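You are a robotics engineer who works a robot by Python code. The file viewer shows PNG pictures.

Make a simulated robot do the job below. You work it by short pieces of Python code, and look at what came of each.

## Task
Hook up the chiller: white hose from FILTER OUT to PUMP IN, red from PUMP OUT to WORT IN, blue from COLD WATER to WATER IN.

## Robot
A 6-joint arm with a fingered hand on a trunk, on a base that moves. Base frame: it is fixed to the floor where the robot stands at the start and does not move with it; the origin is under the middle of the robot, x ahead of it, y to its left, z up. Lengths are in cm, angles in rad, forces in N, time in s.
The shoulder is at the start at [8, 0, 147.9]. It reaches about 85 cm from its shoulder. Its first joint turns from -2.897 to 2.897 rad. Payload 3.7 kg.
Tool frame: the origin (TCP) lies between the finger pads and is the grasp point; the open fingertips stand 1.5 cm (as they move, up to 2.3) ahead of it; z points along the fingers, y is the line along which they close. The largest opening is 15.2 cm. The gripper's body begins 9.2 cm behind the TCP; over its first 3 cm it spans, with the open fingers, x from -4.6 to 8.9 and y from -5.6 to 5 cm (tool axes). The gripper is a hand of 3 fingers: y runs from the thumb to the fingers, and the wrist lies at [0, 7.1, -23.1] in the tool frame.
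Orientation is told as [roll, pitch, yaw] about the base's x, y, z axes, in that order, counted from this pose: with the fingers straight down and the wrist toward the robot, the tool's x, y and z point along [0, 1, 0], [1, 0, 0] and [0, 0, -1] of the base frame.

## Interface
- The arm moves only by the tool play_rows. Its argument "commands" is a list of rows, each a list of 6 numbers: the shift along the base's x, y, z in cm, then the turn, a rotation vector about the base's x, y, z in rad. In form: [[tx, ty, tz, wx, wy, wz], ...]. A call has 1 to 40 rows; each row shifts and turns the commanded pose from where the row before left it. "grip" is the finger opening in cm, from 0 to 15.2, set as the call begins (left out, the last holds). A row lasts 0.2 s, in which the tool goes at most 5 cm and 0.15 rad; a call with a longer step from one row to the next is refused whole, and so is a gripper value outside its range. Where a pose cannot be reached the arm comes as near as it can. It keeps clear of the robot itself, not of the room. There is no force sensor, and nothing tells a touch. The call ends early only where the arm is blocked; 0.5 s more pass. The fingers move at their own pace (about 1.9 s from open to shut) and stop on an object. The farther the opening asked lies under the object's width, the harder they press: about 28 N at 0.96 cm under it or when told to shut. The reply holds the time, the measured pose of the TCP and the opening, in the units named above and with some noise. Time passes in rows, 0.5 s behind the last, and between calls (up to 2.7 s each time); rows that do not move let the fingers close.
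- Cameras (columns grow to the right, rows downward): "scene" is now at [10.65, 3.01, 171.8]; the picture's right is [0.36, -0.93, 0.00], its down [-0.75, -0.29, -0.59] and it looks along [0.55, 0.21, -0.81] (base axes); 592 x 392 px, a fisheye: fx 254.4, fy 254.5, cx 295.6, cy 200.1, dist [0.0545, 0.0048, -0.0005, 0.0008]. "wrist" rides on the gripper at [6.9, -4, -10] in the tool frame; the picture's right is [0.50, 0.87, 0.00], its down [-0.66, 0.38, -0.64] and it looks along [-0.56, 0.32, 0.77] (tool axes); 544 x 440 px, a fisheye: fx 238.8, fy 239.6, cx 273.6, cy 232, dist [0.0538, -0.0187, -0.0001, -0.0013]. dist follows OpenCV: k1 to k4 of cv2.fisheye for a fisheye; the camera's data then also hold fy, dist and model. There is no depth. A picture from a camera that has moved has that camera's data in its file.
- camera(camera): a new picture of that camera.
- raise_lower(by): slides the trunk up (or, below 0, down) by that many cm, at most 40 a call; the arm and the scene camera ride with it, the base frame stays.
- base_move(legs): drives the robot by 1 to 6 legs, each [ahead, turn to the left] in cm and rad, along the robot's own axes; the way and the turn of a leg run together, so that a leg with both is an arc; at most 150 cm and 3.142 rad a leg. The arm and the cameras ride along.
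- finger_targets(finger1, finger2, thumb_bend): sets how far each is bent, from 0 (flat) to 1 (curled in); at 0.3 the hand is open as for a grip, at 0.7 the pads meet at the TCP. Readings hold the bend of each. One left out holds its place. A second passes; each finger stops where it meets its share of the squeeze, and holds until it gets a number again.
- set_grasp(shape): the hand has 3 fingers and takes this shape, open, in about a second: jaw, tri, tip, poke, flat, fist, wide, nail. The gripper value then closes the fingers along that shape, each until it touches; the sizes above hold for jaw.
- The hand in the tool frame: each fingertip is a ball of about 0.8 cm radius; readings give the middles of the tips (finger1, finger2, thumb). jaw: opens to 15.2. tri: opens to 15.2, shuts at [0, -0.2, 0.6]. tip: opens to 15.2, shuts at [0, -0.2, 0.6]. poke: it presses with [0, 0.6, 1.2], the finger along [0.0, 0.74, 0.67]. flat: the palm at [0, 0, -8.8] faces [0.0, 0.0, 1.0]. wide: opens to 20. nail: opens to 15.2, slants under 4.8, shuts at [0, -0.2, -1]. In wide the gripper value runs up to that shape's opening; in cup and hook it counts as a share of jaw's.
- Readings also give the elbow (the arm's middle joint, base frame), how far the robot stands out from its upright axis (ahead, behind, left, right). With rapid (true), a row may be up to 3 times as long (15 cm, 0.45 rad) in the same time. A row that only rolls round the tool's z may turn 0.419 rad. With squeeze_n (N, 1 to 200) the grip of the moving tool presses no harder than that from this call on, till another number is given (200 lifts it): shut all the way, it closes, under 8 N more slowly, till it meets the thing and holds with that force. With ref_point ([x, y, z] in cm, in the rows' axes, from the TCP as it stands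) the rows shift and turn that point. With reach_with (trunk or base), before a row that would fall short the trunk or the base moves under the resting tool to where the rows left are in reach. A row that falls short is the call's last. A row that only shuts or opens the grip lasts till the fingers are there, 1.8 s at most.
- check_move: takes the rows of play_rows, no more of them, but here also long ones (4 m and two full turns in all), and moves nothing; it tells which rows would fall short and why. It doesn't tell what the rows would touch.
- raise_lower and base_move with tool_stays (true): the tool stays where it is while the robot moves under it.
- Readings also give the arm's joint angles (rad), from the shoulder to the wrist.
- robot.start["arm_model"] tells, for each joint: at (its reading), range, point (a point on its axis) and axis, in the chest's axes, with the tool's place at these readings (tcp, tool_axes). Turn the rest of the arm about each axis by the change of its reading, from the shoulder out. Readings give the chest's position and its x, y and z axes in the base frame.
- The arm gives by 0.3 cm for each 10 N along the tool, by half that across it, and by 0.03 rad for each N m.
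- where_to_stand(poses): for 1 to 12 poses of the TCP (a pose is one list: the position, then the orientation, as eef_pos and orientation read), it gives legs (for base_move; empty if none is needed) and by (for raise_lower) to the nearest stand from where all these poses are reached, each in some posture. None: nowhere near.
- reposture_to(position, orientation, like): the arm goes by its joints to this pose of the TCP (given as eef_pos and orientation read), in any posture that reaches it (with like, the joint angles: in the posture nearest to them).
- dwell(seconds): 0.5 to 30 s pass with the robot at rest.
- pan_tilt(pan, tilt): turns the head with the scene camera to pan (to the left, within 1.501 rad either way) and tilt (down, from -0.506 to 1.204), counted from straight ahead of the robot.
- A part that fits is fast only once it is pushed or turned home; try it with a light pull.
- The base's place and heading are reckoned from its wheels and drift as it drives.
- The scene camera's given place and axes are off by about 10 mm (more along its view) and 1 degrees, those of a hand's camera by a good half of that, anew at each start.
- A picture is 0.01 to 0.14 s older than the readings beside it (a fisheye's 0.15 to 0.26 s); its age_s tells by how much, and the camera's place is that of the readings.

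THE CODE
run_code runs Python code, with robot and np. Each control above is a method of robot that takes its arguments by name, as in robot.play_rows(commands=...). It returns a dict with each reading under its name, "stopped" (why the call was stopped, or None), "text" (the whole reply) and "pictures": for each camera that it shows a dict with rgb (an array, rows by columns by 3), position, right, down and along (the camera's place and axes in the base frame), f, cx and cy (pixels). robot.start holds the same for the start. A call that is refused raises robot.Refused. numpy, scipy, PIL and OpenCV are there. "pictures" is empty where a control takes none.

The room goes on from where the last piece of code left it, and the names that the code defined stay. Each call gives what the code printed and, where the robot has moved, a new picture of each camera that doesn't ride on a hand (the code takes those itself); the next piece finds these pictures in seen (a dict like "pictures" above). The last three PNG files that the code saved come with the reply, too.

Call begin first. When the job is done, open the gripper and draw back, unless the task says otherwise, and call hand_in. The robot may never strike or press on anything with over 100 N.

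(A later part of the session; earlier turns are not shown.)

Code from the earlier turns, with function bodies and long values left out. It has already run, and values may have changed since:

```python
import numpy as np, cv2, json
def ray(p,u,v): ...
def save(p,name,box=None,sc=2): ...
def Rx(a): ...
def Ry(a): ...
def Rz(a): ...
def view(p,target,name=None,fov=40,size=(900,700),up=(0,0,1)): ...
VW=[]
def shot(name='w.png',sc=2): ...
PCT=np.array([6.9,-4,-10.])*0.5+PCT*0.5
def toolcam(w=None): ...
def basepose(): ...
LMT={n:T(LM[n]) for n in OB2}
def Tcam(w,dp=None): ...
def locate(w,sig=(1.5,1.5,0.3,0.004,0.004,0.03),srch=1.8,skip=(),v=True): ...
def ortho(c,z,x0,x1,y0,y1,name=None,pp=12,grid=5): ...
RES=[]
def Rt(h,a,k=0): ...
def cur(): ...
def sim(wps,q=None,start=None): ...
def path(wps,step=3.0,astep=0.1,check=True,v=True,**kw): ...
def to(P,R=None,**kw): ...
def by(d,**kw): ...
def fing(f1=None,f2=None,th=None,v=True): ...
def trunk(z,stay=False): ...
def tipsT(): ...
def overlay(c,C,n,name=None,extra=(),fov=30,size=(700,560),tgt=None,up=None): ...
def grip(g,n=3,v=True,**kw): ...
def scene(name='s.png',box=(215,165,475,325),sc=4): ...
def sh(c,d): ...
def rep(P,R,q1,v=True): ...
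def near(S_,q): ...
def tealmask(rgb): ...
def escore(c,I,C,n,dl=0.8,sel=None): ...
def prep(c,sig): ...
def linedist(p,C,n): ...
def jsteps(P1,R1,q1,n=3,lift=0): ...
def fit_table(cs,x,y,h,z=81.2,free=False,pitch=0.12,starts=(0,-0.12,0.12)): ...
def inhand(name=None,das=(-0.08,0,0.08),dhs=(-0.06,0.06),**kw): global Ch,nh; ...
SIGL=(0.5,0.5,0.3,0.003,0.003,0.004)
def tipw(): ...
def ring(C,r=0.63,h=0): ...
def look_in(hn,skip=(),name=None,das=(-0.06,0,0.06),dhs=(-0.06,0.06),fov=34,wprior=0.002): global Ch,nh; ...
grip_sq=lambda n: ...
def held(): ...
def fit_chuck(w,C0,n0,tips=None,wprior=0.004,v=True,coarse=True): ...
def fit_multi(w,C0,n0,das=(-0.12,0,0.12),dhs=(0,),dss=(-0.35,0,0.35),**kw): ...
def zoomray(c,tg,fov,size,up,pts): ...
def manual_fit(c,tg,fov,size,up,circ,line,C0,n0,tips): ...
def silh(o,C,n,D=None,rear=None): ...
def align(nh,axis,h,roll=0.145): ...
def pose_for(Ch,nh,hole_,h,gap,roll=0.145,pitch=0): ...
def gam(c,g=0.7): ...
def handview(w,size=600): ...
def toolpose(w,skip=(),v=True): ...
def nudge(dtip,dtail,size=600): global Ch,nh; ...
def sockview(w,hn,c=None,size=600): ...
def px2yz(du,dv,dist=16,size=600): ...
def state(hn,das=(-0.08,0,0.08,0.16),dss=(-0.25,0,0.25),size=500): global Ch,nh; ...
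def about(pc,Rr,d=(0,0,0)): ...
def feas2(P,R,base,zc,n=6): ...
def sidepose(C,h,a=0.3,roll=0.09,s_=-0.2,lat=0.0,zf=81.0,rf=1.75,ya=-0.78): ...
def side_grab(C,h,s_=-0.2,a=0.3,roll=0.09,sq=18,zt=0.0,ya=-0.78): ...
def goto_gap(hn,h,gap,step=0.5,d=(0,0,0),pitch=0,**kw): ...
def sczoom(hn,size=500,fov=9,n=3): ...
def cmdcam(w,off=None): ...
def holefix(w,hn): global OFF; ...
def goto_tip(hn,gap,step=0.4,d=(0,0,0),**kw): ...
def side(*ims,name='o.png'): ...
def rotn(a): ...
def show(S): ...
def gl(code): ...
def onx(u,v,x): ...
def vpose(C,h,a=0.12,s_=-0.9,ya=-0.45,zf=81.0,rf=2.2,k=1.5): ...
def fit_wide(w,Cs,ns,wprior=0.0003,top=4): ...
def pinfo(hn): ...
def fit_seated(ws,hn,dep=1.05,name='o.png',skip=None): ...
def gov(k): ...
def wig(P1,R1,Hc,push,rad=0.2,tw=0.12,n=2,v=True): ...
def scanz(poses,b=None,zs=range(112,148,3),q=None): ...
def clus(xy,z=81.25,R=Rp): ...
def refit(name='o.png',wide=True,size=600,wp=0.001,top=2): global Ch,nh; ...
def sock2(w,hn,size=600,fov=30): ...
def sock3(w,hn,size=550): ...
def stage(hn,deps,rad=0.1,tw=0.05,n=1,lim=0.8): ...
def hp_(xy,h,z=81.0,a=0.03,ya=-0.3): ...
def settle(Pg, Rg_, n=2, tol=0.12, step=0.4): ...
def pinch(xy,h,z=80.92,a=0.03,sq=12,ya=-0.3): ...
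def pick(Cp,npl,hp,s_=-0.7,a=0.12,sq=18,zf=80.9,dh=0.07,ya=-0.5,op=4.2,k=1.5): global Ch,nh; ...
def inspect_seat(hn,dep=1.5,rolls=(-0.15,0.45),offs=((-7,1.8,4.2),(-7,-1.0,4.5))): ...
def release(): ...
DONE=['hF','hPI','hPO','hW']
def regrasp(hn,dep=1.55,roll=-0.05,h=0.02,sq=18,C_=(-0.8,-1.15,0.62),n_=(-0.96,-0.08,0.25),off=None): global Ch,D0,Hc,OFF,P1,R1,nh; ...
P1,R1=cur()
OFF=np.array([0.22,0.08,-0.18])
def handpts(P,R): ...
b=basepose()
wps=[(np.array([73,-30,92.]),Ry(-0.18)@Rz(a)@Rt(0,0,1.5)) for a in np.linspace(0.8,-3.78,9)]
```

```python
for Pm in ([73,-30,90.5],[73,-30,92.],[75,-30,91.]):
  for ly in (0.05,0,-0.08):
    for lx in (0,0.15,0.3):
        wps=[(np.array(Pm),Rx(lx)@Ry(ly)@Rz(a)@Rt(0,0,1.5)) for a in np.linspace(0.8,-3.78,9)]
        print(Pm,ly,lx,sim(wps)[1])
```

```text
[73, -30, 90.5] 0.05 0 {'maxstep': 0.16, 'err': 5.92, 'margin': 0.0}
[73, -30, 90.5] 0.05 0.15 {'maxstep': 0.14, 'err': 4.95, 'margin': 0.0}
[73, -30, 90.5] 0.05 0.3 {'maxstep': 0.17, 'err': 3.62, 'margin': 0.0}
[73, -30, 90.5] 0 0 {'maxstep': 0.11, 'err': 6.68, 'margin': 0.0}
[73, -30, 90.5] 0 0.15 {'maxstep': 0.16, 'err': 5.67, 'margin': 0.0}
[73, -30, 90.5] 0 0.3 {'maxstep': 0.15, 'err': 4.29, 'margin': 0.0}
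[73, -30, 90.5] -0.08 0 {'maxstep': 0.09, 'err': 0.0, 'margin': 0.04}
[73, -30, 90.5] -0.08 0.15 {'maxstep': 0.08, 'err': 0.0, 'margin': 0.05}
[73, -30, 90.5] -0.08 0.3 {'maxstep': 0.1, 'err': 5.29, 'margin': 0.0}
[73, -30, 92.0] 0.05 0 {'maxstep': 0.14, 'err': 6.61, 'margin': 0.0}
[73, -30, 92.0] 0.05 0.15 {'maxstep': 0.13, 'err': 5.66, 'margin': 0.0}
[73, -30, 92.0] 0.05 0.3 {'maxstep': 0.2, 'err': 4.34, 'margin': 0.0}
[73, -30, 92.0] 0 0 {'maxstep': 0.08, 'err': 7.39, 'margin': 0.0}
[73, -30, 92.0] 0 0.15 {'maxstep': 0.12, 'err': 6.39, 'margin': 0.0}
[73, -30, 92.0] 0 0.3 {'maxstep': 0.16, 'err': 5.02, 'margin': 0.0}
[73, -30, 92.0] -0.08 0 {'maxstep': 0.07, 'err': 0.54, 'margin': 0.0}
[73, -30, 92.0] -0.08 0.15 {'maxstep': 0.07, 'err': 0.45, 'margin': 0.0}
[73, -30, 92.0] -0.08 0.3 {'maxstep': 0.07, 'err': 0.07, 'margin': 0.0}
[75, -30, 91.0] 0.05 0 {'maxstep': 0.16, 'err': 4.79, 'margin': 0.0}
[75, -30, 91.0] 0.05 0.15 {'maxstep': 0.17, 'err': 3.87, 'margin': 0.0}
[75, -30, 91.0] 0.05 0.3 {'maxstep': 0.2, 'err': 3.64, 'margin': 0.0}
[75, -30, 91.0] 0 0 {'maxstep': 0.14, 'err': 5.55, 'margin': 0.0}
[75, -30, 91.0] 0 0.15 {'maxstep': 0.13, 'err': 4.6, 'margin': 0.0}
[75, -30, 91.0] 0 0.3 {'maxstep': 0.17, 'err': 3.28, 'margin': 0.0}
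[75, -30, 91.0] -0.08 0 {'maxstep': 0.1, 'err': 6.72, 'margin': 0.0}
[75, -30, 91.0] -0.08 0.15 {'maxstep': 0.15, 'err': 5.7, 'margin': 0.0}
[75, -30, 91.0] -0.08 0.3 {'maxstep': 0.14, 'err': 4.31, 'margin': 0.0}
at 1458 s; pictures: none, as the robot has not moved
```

```python
TURN=[(np.array([73,-30,90.5]),Rx(0.15)@Ry(-0.08)@Rz(a)@Rt(0,0,1.5)) for a in np.linspace(0.8,-3.78,9)]
path(TURN,step=2,astep=0.13)
trunk(134,True)
Rtop=Rz(2.5)@Rt(0,0,1.5)
def topview(hn_,dx=-0.9,dz=14.5,dy=0,R_=None,size=750):
    R_=Rtop if R_ is None else R_
    P_=LMT[hn_]+[dx,dy,dz]-R_@PCT
    to(P_,R_,step=2); w_=shot(None)
    return w_,view(gam(Tcam(w_)),LMT[hn_]+[-0.8,0,0],None,fov=22,size=(size,size),up=(1,0,0))[0]
wW,imW=topview('hW'); save(wW,'w.png')
wC,imC=topview('hC')
side(imW,imC)
```

```text
at [ 73.35 -30.08  90.51] e [ 0.35 -0.08  0.01] ea [-0.16 -0.51 -0.42] q [0.176, 0.328, 0.0, 1.306, 0.808, -1.288, 1.93] stop None
chest [26.17, -25.81, 133.96] None [ 73.36 -30.07  90.55]
at [ 77.67 -10.98  89.97] e [ 0.31 -0.08 -0.04] ea [-0.31 -0.41 -0.51] q [-0.326, 0.606, 0.0, 1.286, 0.391, -1.309, 2.531] stop None
view 280
at [ 78.18 -45.33  89.99] e [ 0.36  0.09 -0.03] ea [-0.25 -0.53 -0.39] q [0.384, 0.689, 0.0, 1.133, 0.675, -1.606, 1.908] stop None
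view 281
at 1477 s; pictures: scene, w.png, o.png
```

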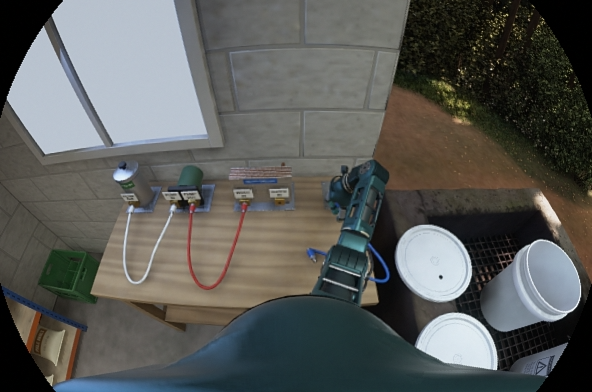

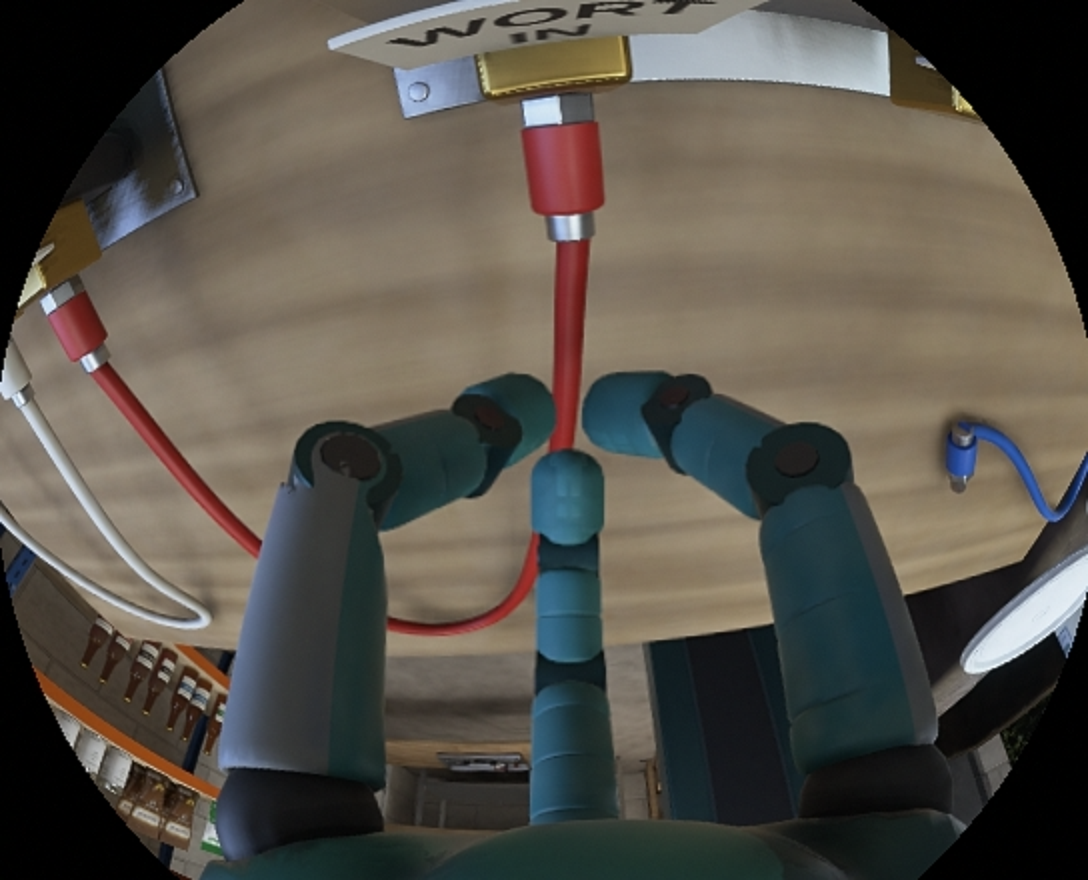

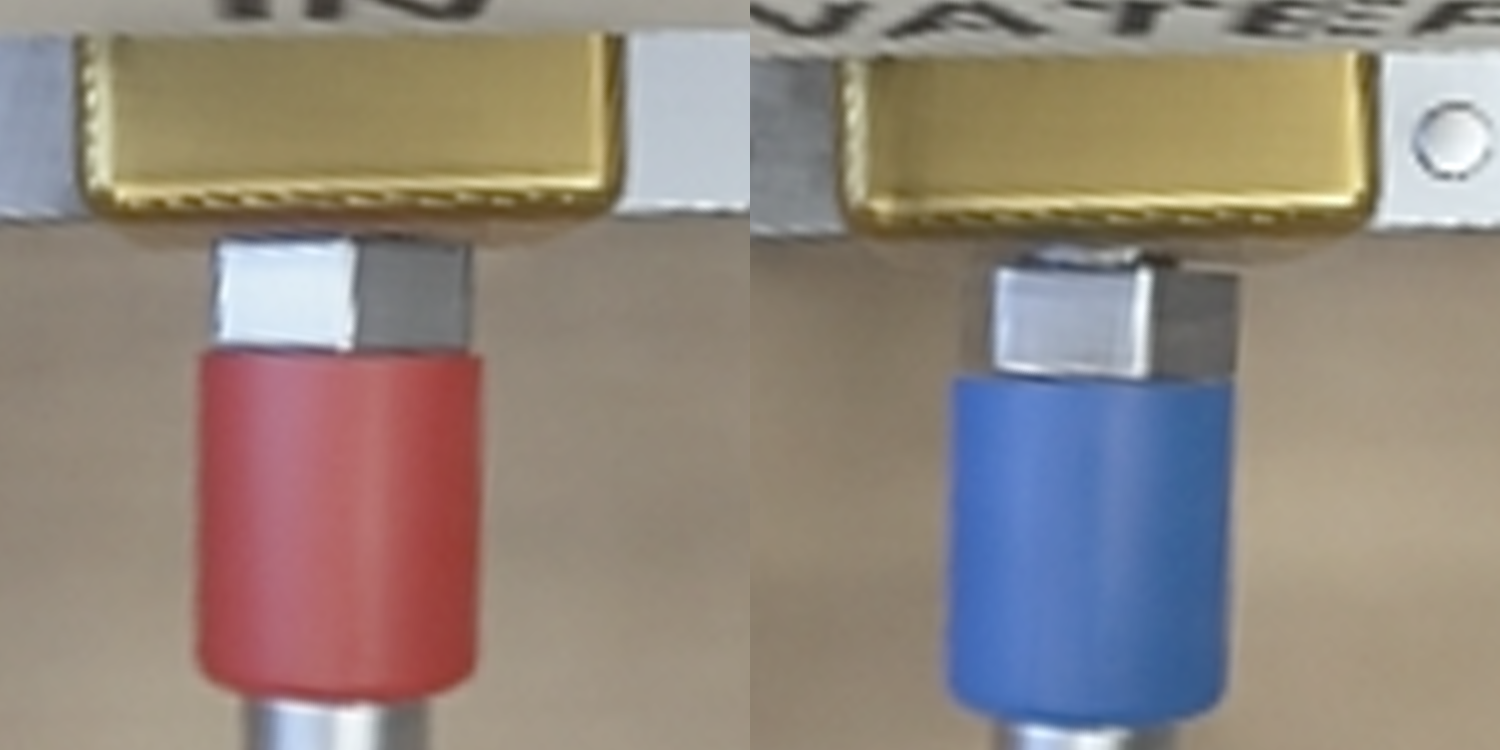

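```python
to([75,-38,91],Rtop,step=2,v=False); to(*TURN[-1],step=2,v=False)
trunk(145,True)
path(TURN[::-1][:-1],step=2,astep=0.13)
to([76,-38,90],Rx(-0.3)@Rt(0,0.25,1.5),step=2,astep=0.1)
trunk(130,True)
to([78,-43,90],step=2,v=False); trunk(123,True)
DONE_=list(DONE)
im=regrasp('hC',dep=1.43,roll=-0.3,h=0.0,C_=(-0.45,-1.2,0.6),n_=(-0.97,-0.05,0.2))
side(im); save(VW[-1],'w.png'); print(tipsT())
```

```text
chest [26.1, -25.83, 144.85] None [ 73.18 -29.82  90.52]
at [ 73.38 -29.88  90.79] e [0.38 0.12 0.29] ea [0.07 0.42 0.01] q [-0.126, 0.405, 0.0, 1.279, -0.552, -1.518, -1.669] stop None
at [ 76.23 -37.81  90.13] e [0.23 0.19 0.13] ea [0.17 0.27 0.09] q [-0.168, 0.459, 0.0, 1.002, -1.028, -1.445, -1.244] stop None
chest [26.18, -25.92, 129.9] None [ 76.19 -37.81  90.2 ]
chest [26.21, -25.86, 123.32] None [ 78.28 -42.81  90.17]
at [ 82.17 -43.19  89.79] e [0.35 0.24 0.19] ea [-0.12  0.14 -0.14] q [-0.04, 0.71, 0.0, 1.354, -0.99, -1.66, -1.868] stop None
bend [0.58, 0.58, 0.55] tips [[2.49, 1.46, 0.9], [-2.55, 1.54, 0.89], [0.01, -3.64, 0.52]]
view 282
locate n 3 rms 0.10 shift [ 0.05  0.03 -0.1 ] deg [-0.22  0.03  0.04]
OFF [ 0.34  0.18 -0.04]
at [ 83.64 -44.84  85.46] e [0.17 0.03 0.02] ea [-0.11  0.08 -0.12] q [-0.01, 0.723, 0.0, 1.162, -0.974, -1.536, -1.733] stop None
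view 283
[[ 82.9  -44.56  84.54]
 [ 84.68 -44.45  84.98]
 [ 83.9  -48.45  86.06]]
at 1503 s; pictures: scene, o.png, w.png
```

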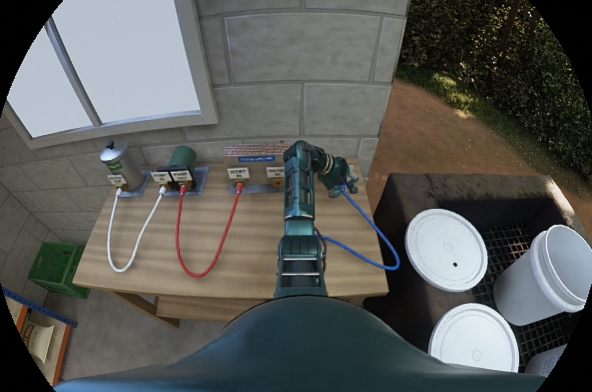

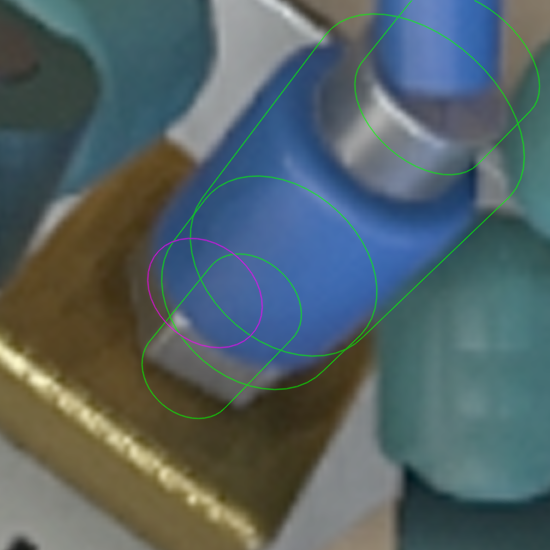

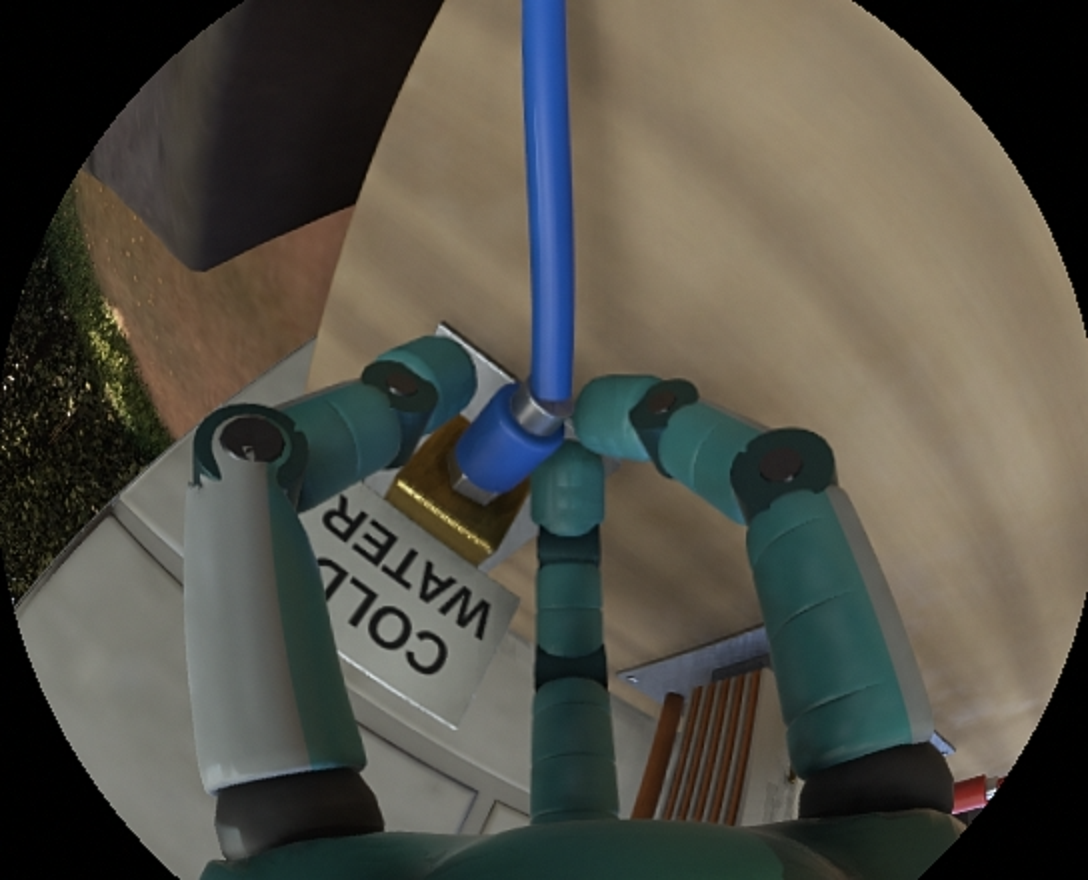

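```python
hn='hC'
w=VW[-1]; c_,f_=locate(w,sig=SIGL,srch=0.8,skip=DONE); OFFn=c_['position']-cur()[1]@toolcam(w)['position']-cur()[0]; print(OFFn)
P1=P1+OFF-OFFn; OFF=OFFn; Hc=LMT[hn]-OFF
to(P1,R1,step=0.3); w=shot(None); im0=sock3(w,hn)
side(im0); print(tipsT())
```

```text
locate n 2 rms 0.06 shift [-0.06 -0.11 -0.01] deg [-0.04 -0.01 -0.  ]
[ 0.14  0.05 -0.03]
at [ 83.97 -44.96  85.66] e [0.29 0.21 0.1 ] ea [-0.05  0.03 -0.11] q [-0.005, 0.733, 0.0, 1.147, -0.972, -1.531, -1.731] stop None
view 284
[[ 83.1  -44.6   84.65]
 [ 85.07 -44.6   85.03]
 [ 84.23 -48.58  86.26]]
at 1504 s; pictures: scene, o.png
```

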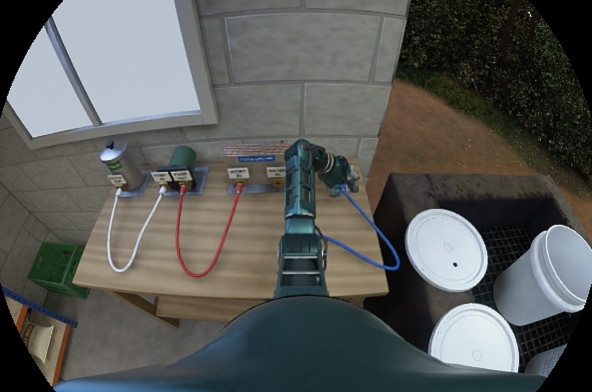

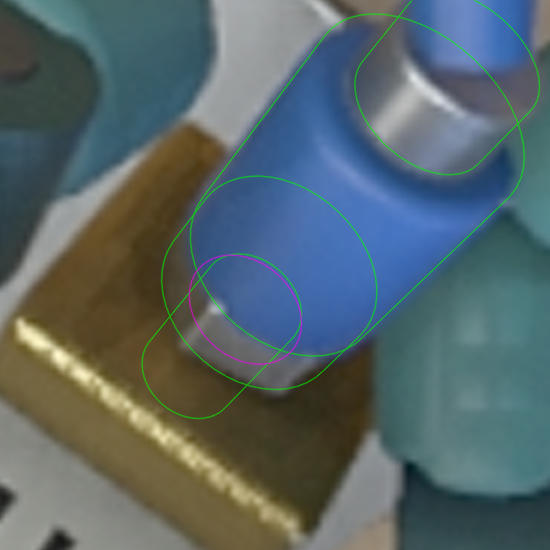

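```python
grip(0,8,squeeze_n=22); print(RES[-1])
OFF=np.array([0.24,0.12,0.03]); D0=1.43
stage(hn,(1.43,1.9,2.2),rad=0.13,tw=0.07,n=2,lim=0.7); print(RES[-1][:3],np.degrees(RES[-1][3:]))
PUSHW=VW[-3:]
```

```text
bend [0.71, 0.71, 0.59] tips [[0.58, 0.33, 0.33], [-0.57, 0.29, 0.44], [-0.04, -2.85, 0.51]] 2.36
[ 0.29  0.21  0.1  -0.    0.   -0.  ]
view 285
cmd 1.43 give [ 0.04  0.04 -0.02] -> hand at 1.47 [[0.58, 0.33, 0.33], [-0.67, 0.29, 0.44], [0.03, -2.82, 0.5]]
view 286
cmd 1.90 give [-0.23  0.07  0.09] -> hand at 1.67 [[0.58, 0.33, 0.33], [-0.48, 0.3, 0.38], [0.03, -2.82, 0.5]]
view 287
cmd 2.20 give [-0.41  0.11 -0.08] -> hand at 1.79 [[0.58, 0.33, 0.33], [-0.48, 0.3, 0.38], [0.03, -2.82, 0.5]]
[-0.17  0.18 -0.13] [-0.14  0.63 -0.69]
at 1521 s; pictures: scene, o.png
```

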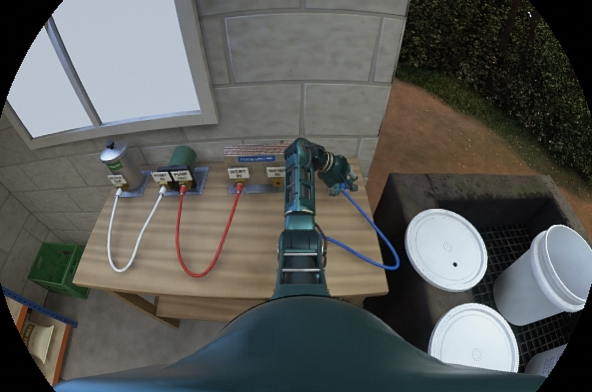

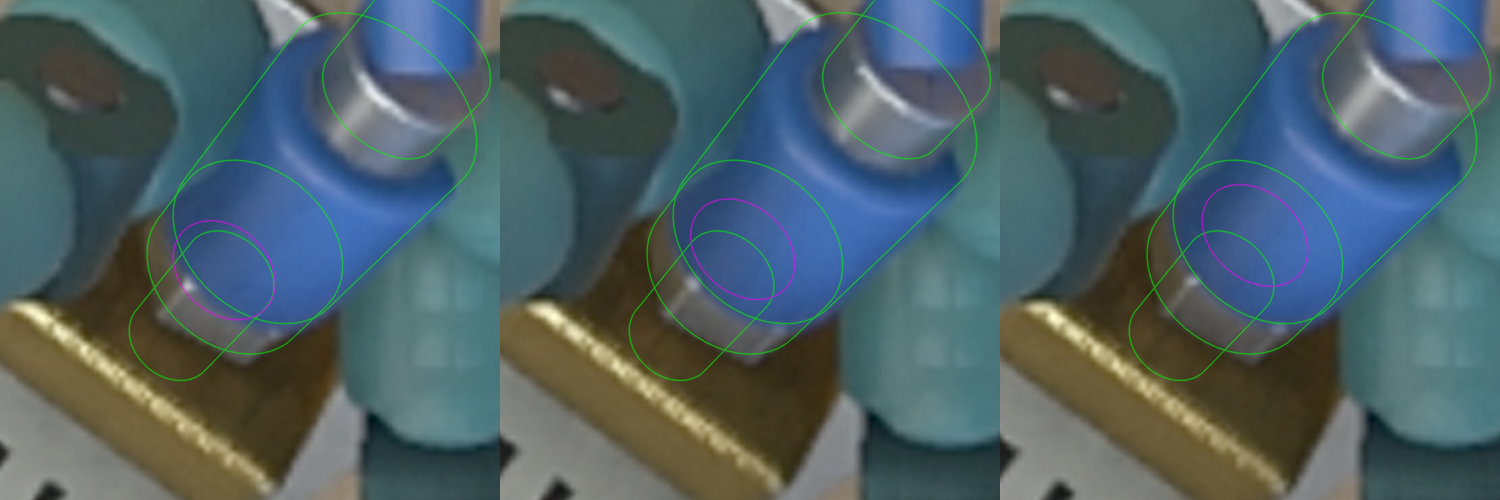

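```python
stage(hn,(1.45,1.2,1.0),rad=0.12,tw=0.06,n=2,lim=0.45); print(RES[-1][:3],np.degrees(RES[-1][3:]))
PULLW=VW[-3:]
```

```text
view 288
cmd 1.45 give [0.14 0.08 0.03] -> hand at 1.59 [[0.5, 0.31, 0.36], [-0.48, 0.3, 0.38], [0.03, -2.82, 0.5]]
view 289
cmd 1.20 give [0.26 0.13 0.02] -> hand at 1.46 [[0.5, 0.31, 0.36], [-0.48, 0.3, 0.38], [0.03, -2.82, 0.5]]
view 290
cmd 1.00 give [0.39 0.04 0.05] -> hand at 1.39 [[0.5, 0.31, 0.36], [-0.48, 0.3, 0.38], [0.03, -2.82, 0.5]]
[0.67 0.2  0.06] [-0.05 -0.08  0.1 ]
at 1535 s; pictures: scene, o.png
```

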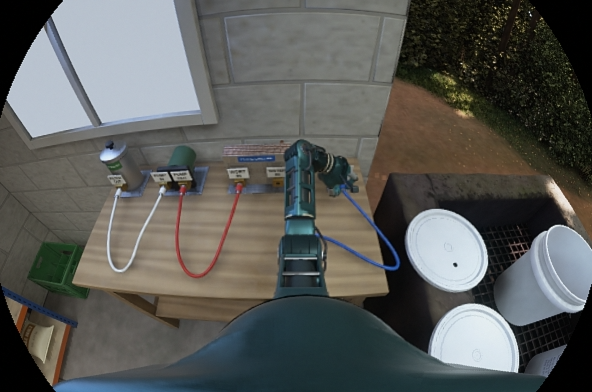

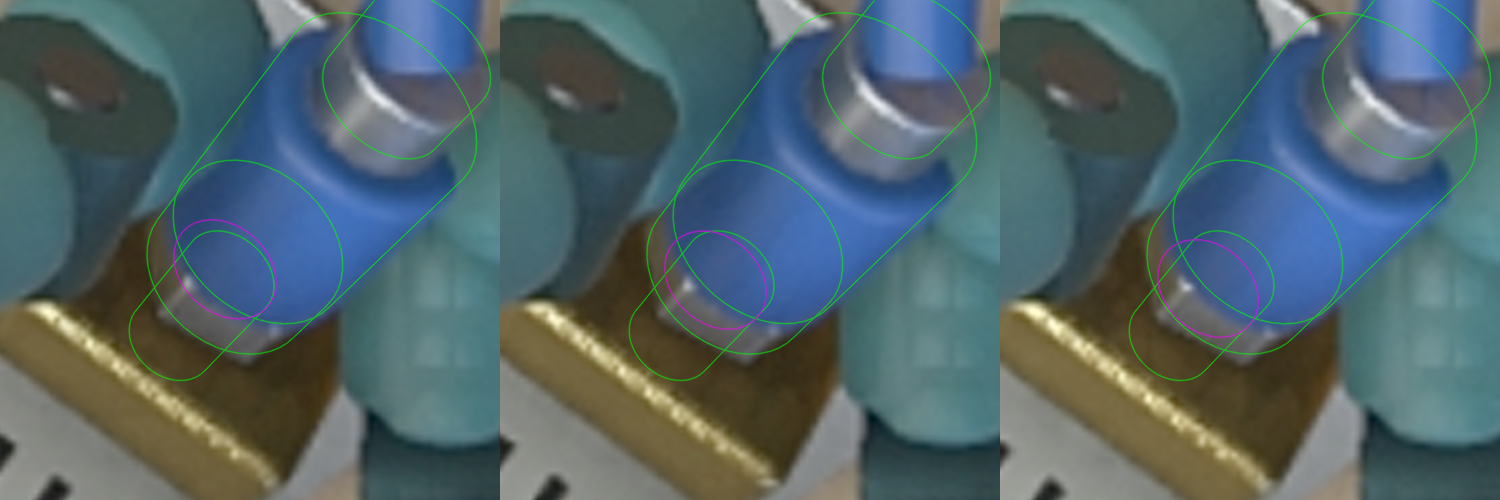

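```python
stage(hn,(1.95,),rad=0.12,tw=0.06,n=2)
to(P1+[1.65-D0,0,0],R1,step=0.3)
fing(None,None,0.55,v=False); p,R=cur(); to(p+R@np.array([0,0.5,0]),step=0.3,v=False)
by([-0.7,0,0],step=0.4,v=False); grip(3.6,4,v=False); by([-0.9,0,0],step=0.4,v=False); grip(4.4,2,v=False)
p,R=cur(); to(p-R[:,2]*3.5+[-0.8,0,0],step=0.7)
trunk(130,True)
to([77,-40,92],Rt(0,0.2,1.5),step=2,v=False); grip(6,3,v=False)
trunk(142,True)
to([70,-31,91],Rt(0,0.15,1.5),step=2)
w=shot('w.png'); s=scene('s.png',(200,180,440,350),5)
```

```text
view 291
cmd 1.95 give [-0.37  0.06  0.05] -> hand at 1.58 [[0.5, 0.31, 0.36], [-0.48, 0.3, 0.38], [0.03, -2.82, 0.5]]
at [ 83.94 -45.05  85.63] e [0.03 0.11 0.07] ea [-0.13  0.36 -0.15] q [-0.007, 0.74, 0.0, 1.136, -0.972, -1.532, -1.73] stop None
at [ 81.1  -43.53  88.98] e [0.39 0.18 0.29] ea [-0.06  0.09  0.05] q [-0.035, 0.67, 0.0, 1.403, -0.986, -1.66, -1.878] stop None
chest [26.3, -25.76, 129.69] None [ 80.84 -43.61  88.88]
chest [26.24, -25.8, 142.24] None [ 77.32 -39.97  92.2 ]
at [ 70.32 -30.64  91.18] e [0.32 0.36 0.18] ea [ 0.    0.23 -0.46] q [-0.201, 0.323, 0.0, 1.494, -0.726, -1.765, -1.499] stop None
view 292
at 1559 s; pictures: scene, o.png, w.png, s.png
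```

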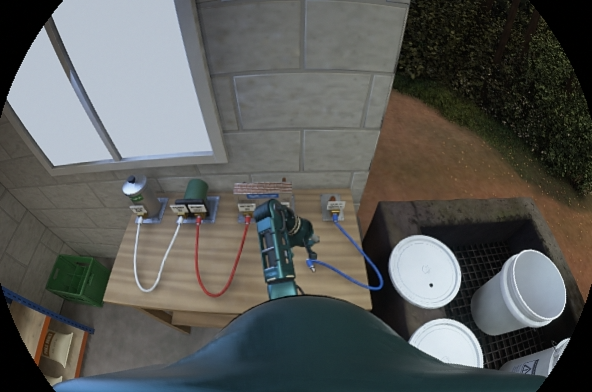

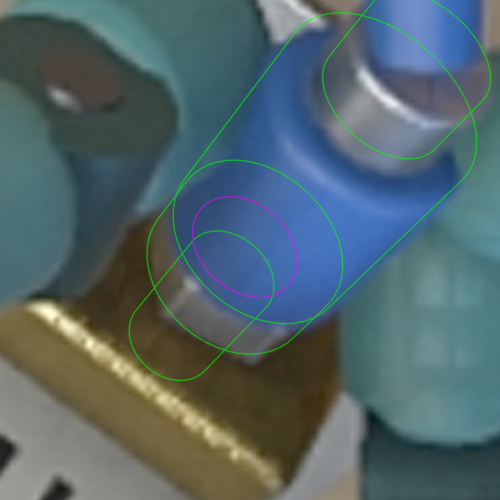

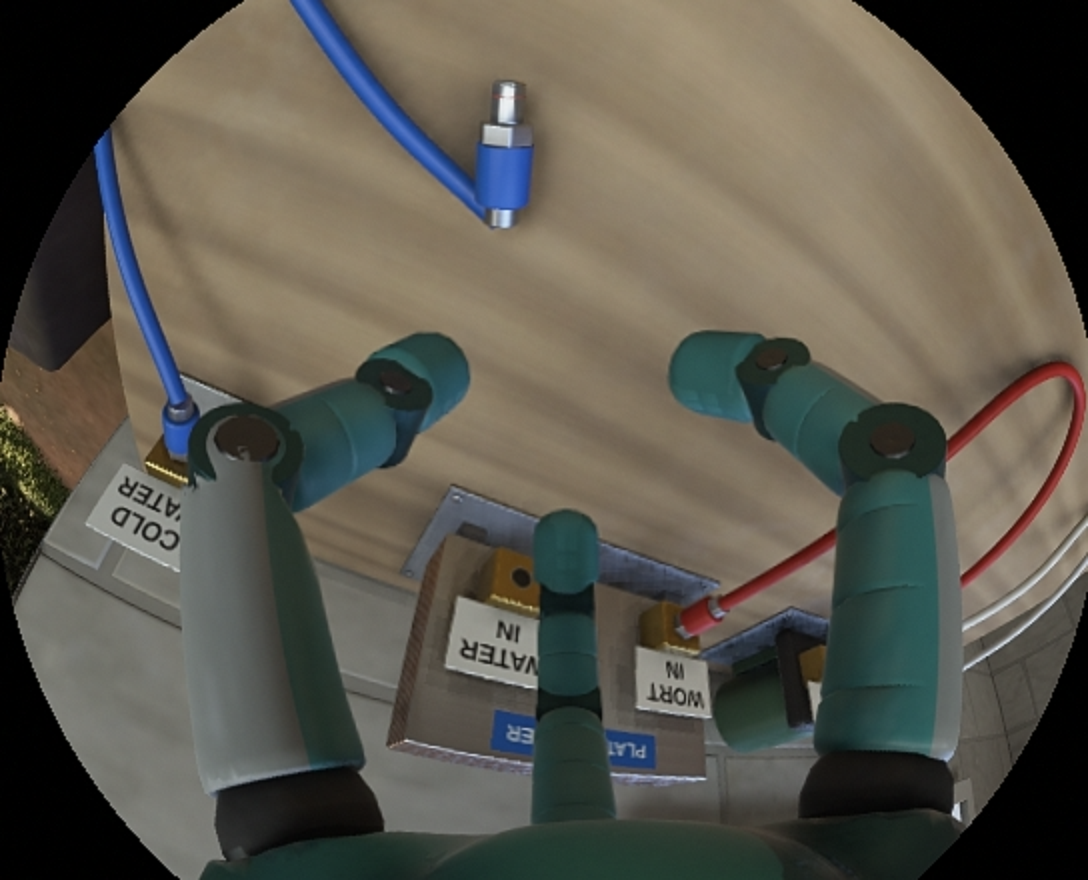

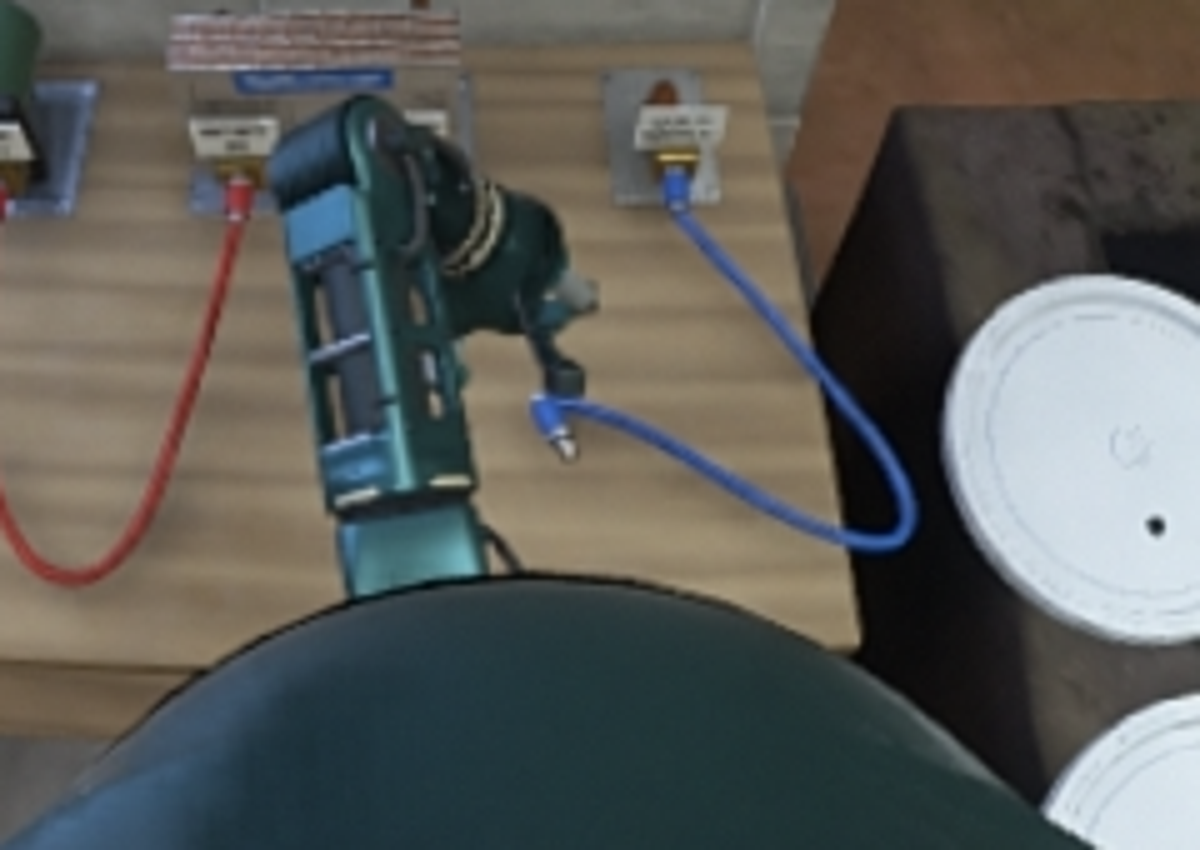

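```python
c_,f_=locate(w,sig=SIGL,srch=0.8,skip=DONE)
c=Tcam(w)
def onz(c,u,v,z=81.2):
    d=ray(c,u,v); return c['position']+d*(z-c['position'][2])/d[2]
print(onz(c,254,41),onz(c,252,88),onz(c,250,113),onz(c,200,65),onz(c,150,0))
Cq=onz(c,252,88)
Cp,npl,hp=fit_table([c],Cq[0],Cq[1],np.radians(-152),pitch=0)
overlay(gam(c),Cp,npl,'o.png',fov=40,size=(700,700))
ortho(c,80.8,56,78,-45,-22,'s.png',pp=35)
```

```text
locate n 9 rms 0.26 shift [ 0.1  -0.04 -0.16] deg [-0.29 -0.03 -0.03]
[ 64.4 -36.9  81.2] [ 67.67 -35.39  81.2 ] [ 69.6 -34.6  81.2] [ 67.75 -39.77  81.2 ] [ 64.2 -45.6  81.2]
plug [ 67.65 -35.51  81.2 ] h -156.0 pitch 0.0 score 0.431
at 1559 s; pictures: o.png, s.png
```

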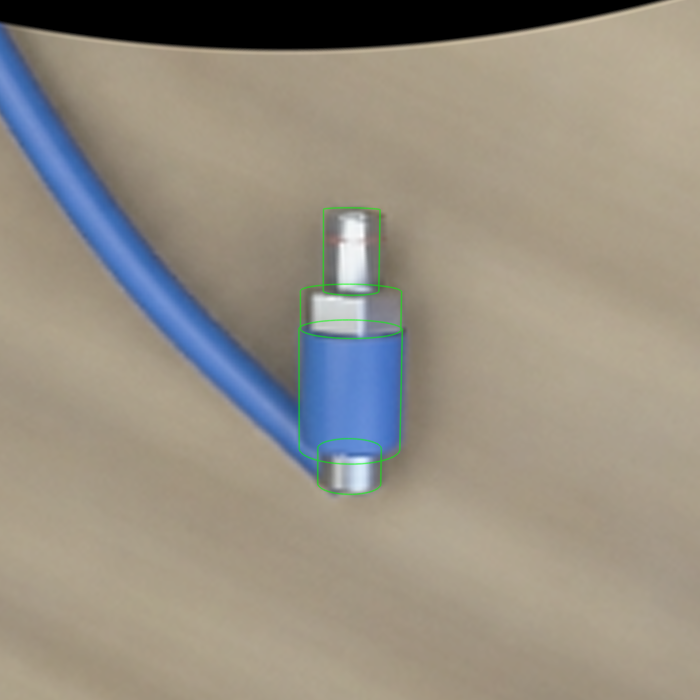

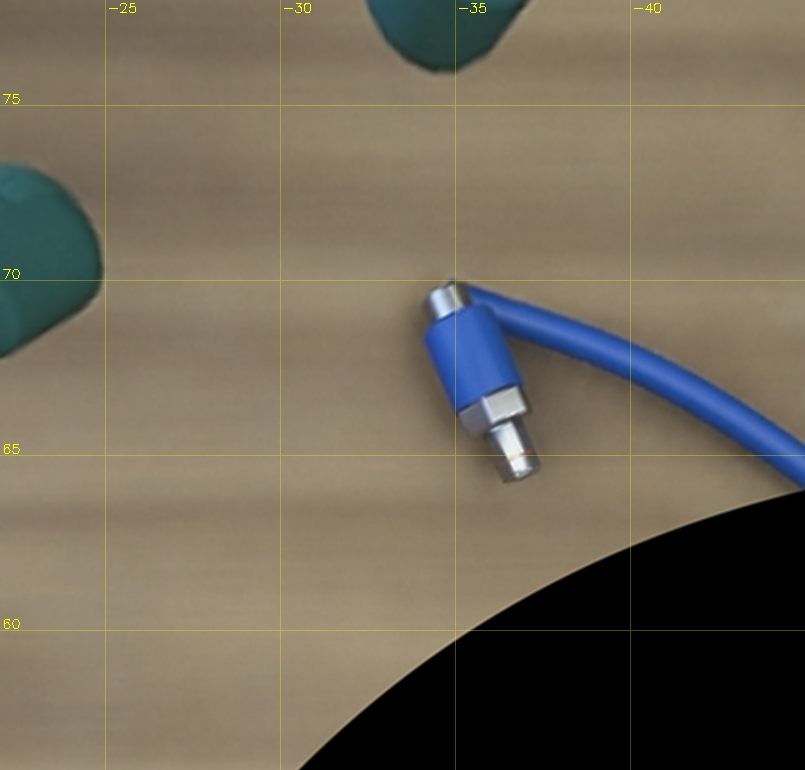

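```python
J=Cp-2.0*npl
def arcpt(J,deg,r=4.9,z=81.25): a=np.radians(deg); return clus(J[:2]+r*np.array([np.cos(a),np.sin(a)]),z)
grip(0,9,squeeze_n=8)
print(sim([arcpt(J,227,5.3,85)]+[arcpt(J,d) for d in range(227,20,-15)]))
to(*arcpt(J,227,5.3,84.5),step=1.5); settle(*arcpt(J,227,5.3,83.2),step=0.8)
w=shot('w.png'); print(tipsT())
to(*arcpt(J,227,5.3,81.3),step=0.4); print(tipsT())
path([arcpt(J,d,r) for d,r in ((220,5.2),(210,5.1),(200,5.0),(190,4.9),(180,4.9),(170,4.9))],step=0.5)
w=shot('w2.png')
```

```text
bend [0.7, 0.7, 0.7] tips [[0.71, 0.44, 0.61], [-0.65, 0.42, 0.62], [-0.04, -0.62, 0.58]] 0.0
(array([-0.16,  0.42,  0.  ,  0.98, -0.73, -1.37, -1.22]), {'maxstep': 0.09, 'err': 0.0, 'margin': 0.3})
at [ 66.02 -38.48  85.35] e [0.28 0.1  0.26] ea [ 0.12  0.34 -0.17] q [-0.009, 0.136, 0.0, 1.532, -0.696, -1.487, -1.518] stop None
settled e [ 0.02 -0.05 -0.03]
view 293
[[ 65.18 -38.18  83.03]
 [ 66.52 -38.2   83.28]
 [ 65.91 -39.24  83.2 ]]
at [ 65.62 -38.69  81.87] e [-0.12 -0.11 -0.02] ea [ 0.11  0.23 -0.17] q [-0.002, 0.134, 0.0, 1.403, -0.709, -1.382, -1.438] stop None
[[ 65.04 -38.24  81.14]
 [ 66.38 -38.27  81.39]
 [ 65.77 -39.31  81.31]]
at [ 64.44 -33.92  81.91] e [-0.08 -0.07  0.07] ea [ 0.    0.34 -0.17] q [-0.145, 0.103, 0.0, 1.44, -0.719, -1.484, -1.333] stop None
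view 294
at 1573 s; pictures: scene, w.png, w2.png
```

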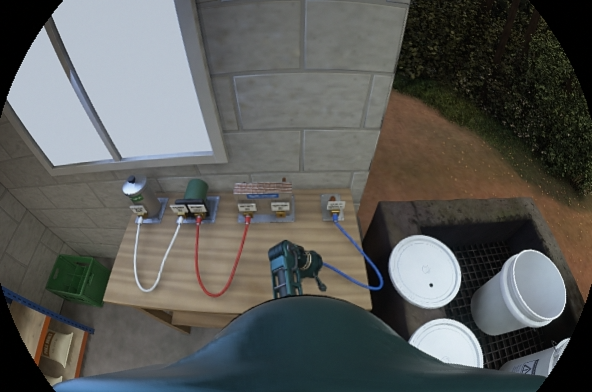

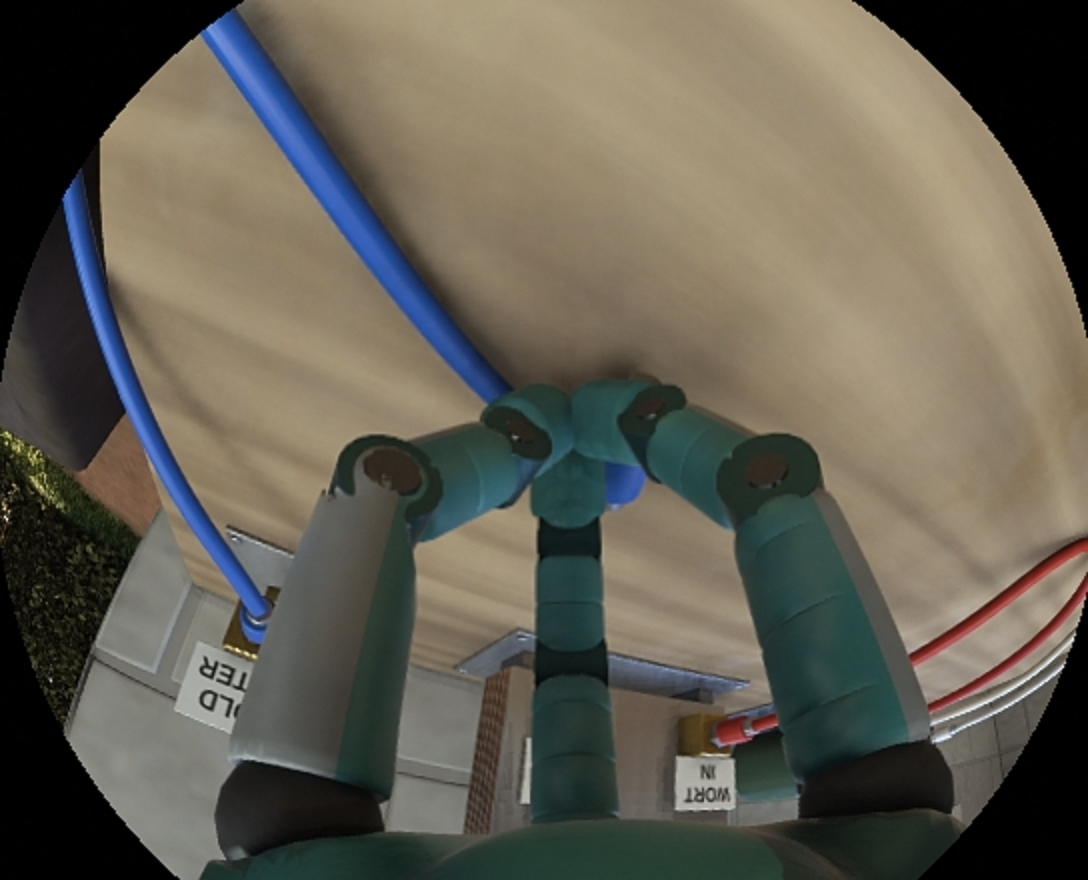

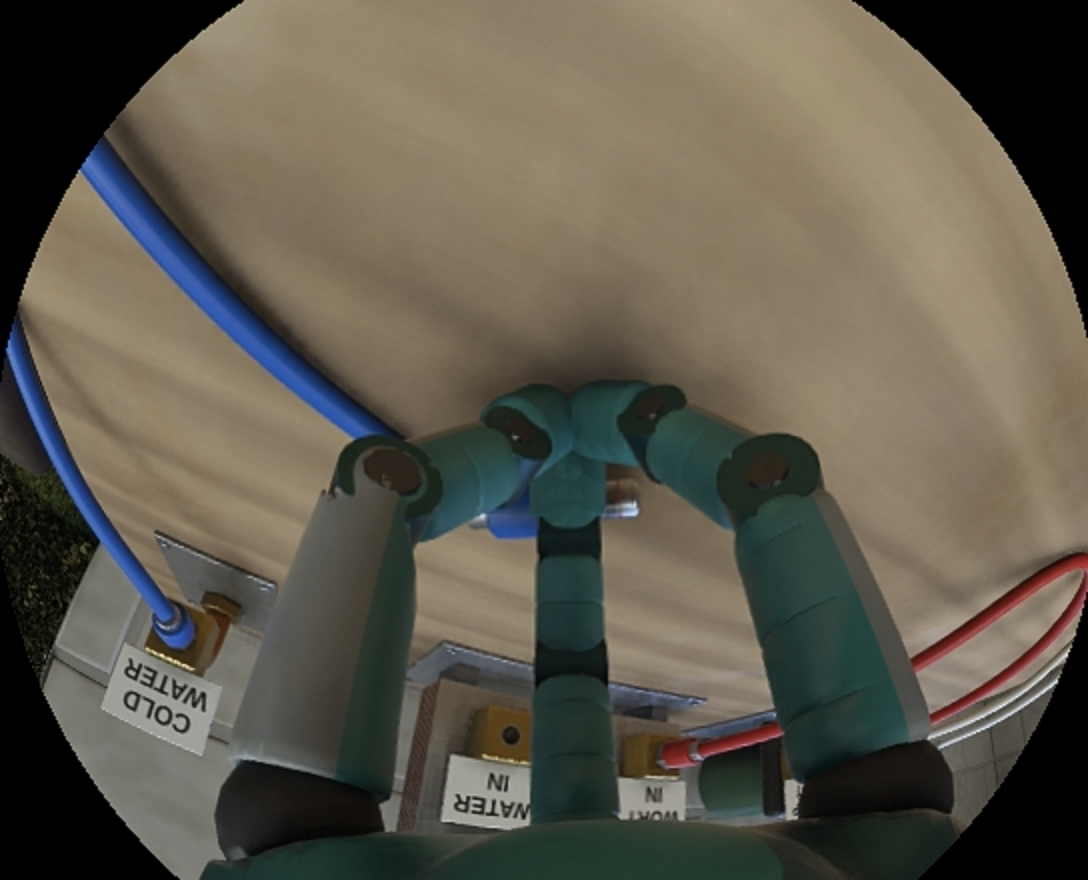

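```python
c=Tcam(w); A_=onz(c,472/2,522/2,81.1); B_=onz(c,637/2,497/2,81.1); d=B_-A_; print(A_,B_,np.degrees(np.arctan2(d[1],d[0])),np.linalg.norm(d))
J=A_
path([arcpt(J,d_,4.9) for d_ in (160,150,140,130,120,110,100)],step=0.4)
w=shot('w2.png')
```

```text
[ 70.27 -34.39  81.1 ] [ 65.67 -30.66  81.1 ] 140.9132305902364 5.91744131395855
at [ 69.28 -29.61  81.87] e [-0.02 -0.05  0.03] ea [ 0.11  0.23 -0.17] q [-0.239, 0.283, 0.0, 1.194, -0.723, -1.492, -1.218] stop None
view 295
at 1578 s; pictures: scene, w2.png
```

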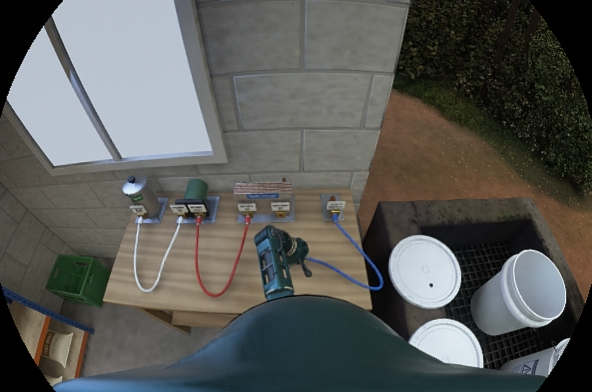

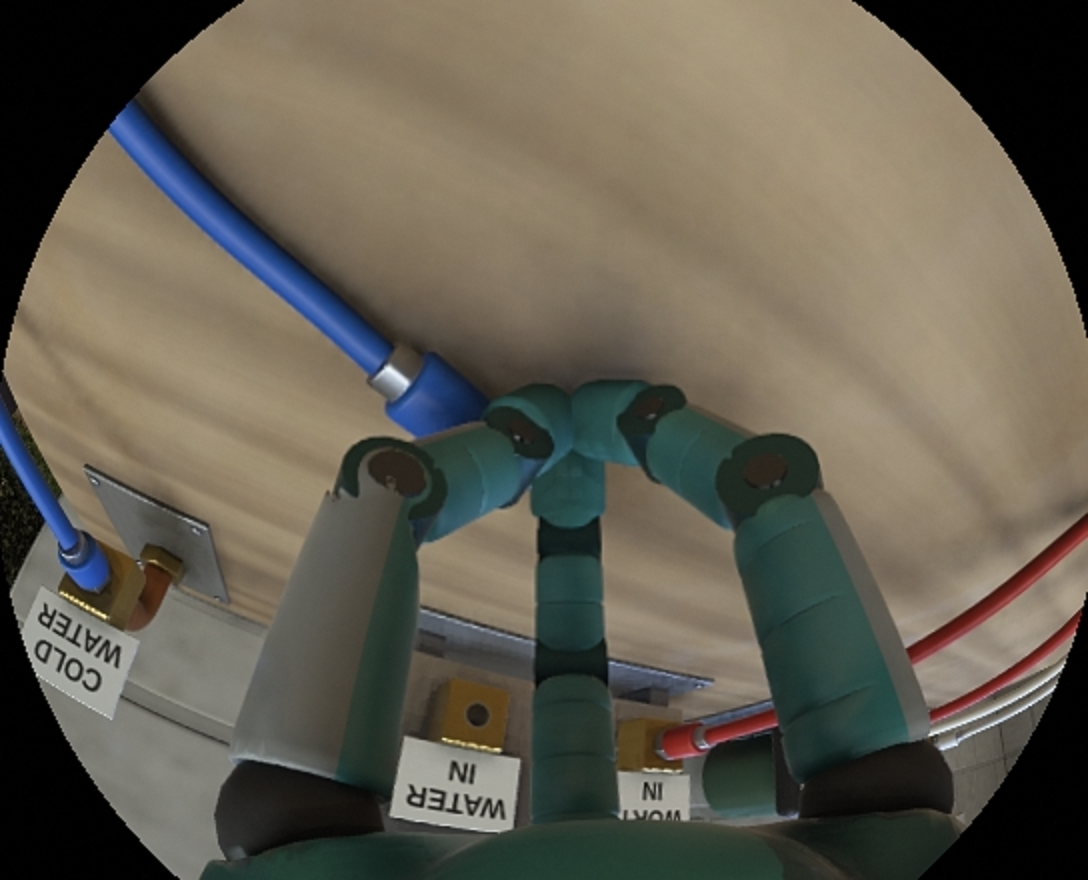

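```python
c=Tcam(w); A_=onz(c,384/2,361/2,81.0); print(A_)
J=A_
path([arcpt(J,d_,4.9) for d_ in (90,80,70,60,52,45)],step=0.4)
path([arcpt(J,49,5.1),arcpt(J,52,5.3,85)],step=0.6)
grip(5.6,4,v=False)
to([J[0]+2.0,J[1]+2.0,87.5],Rz(0.3)@Rt(0,0.13,1.5),step=1.2)
w=shot('w2.png')
```

```text
[ 69.77 -34.88  81.  ]
at [ 73.1  -31.42  81.92] e [-0.01 -0.01  0.08] ea [ 0.11  0.23 -0.17] q [-0.178, 0.405, 0.0, 1.002, -0.73, -1.4, -1.216] stop None
at [ 72.98 -30.74  85.59] e [ 0.07 -0.04  0.  ] ea [ 0.11  0.23 -0.17] q [-0.195, 0.375, 0.0, 1.194, -0.719, -1.534, -1.311] stop None
at [ 71.75 -32.95  87.56] e [-0.02 -0.07  0.06] ea [-0.12  0.38 -0.06] q [-0.124, 0.304, 0.0, 1.389, -0.665, -1.445, -1.724] stop None
view 296
at 1587 s; pictures: scene, w2.png
```

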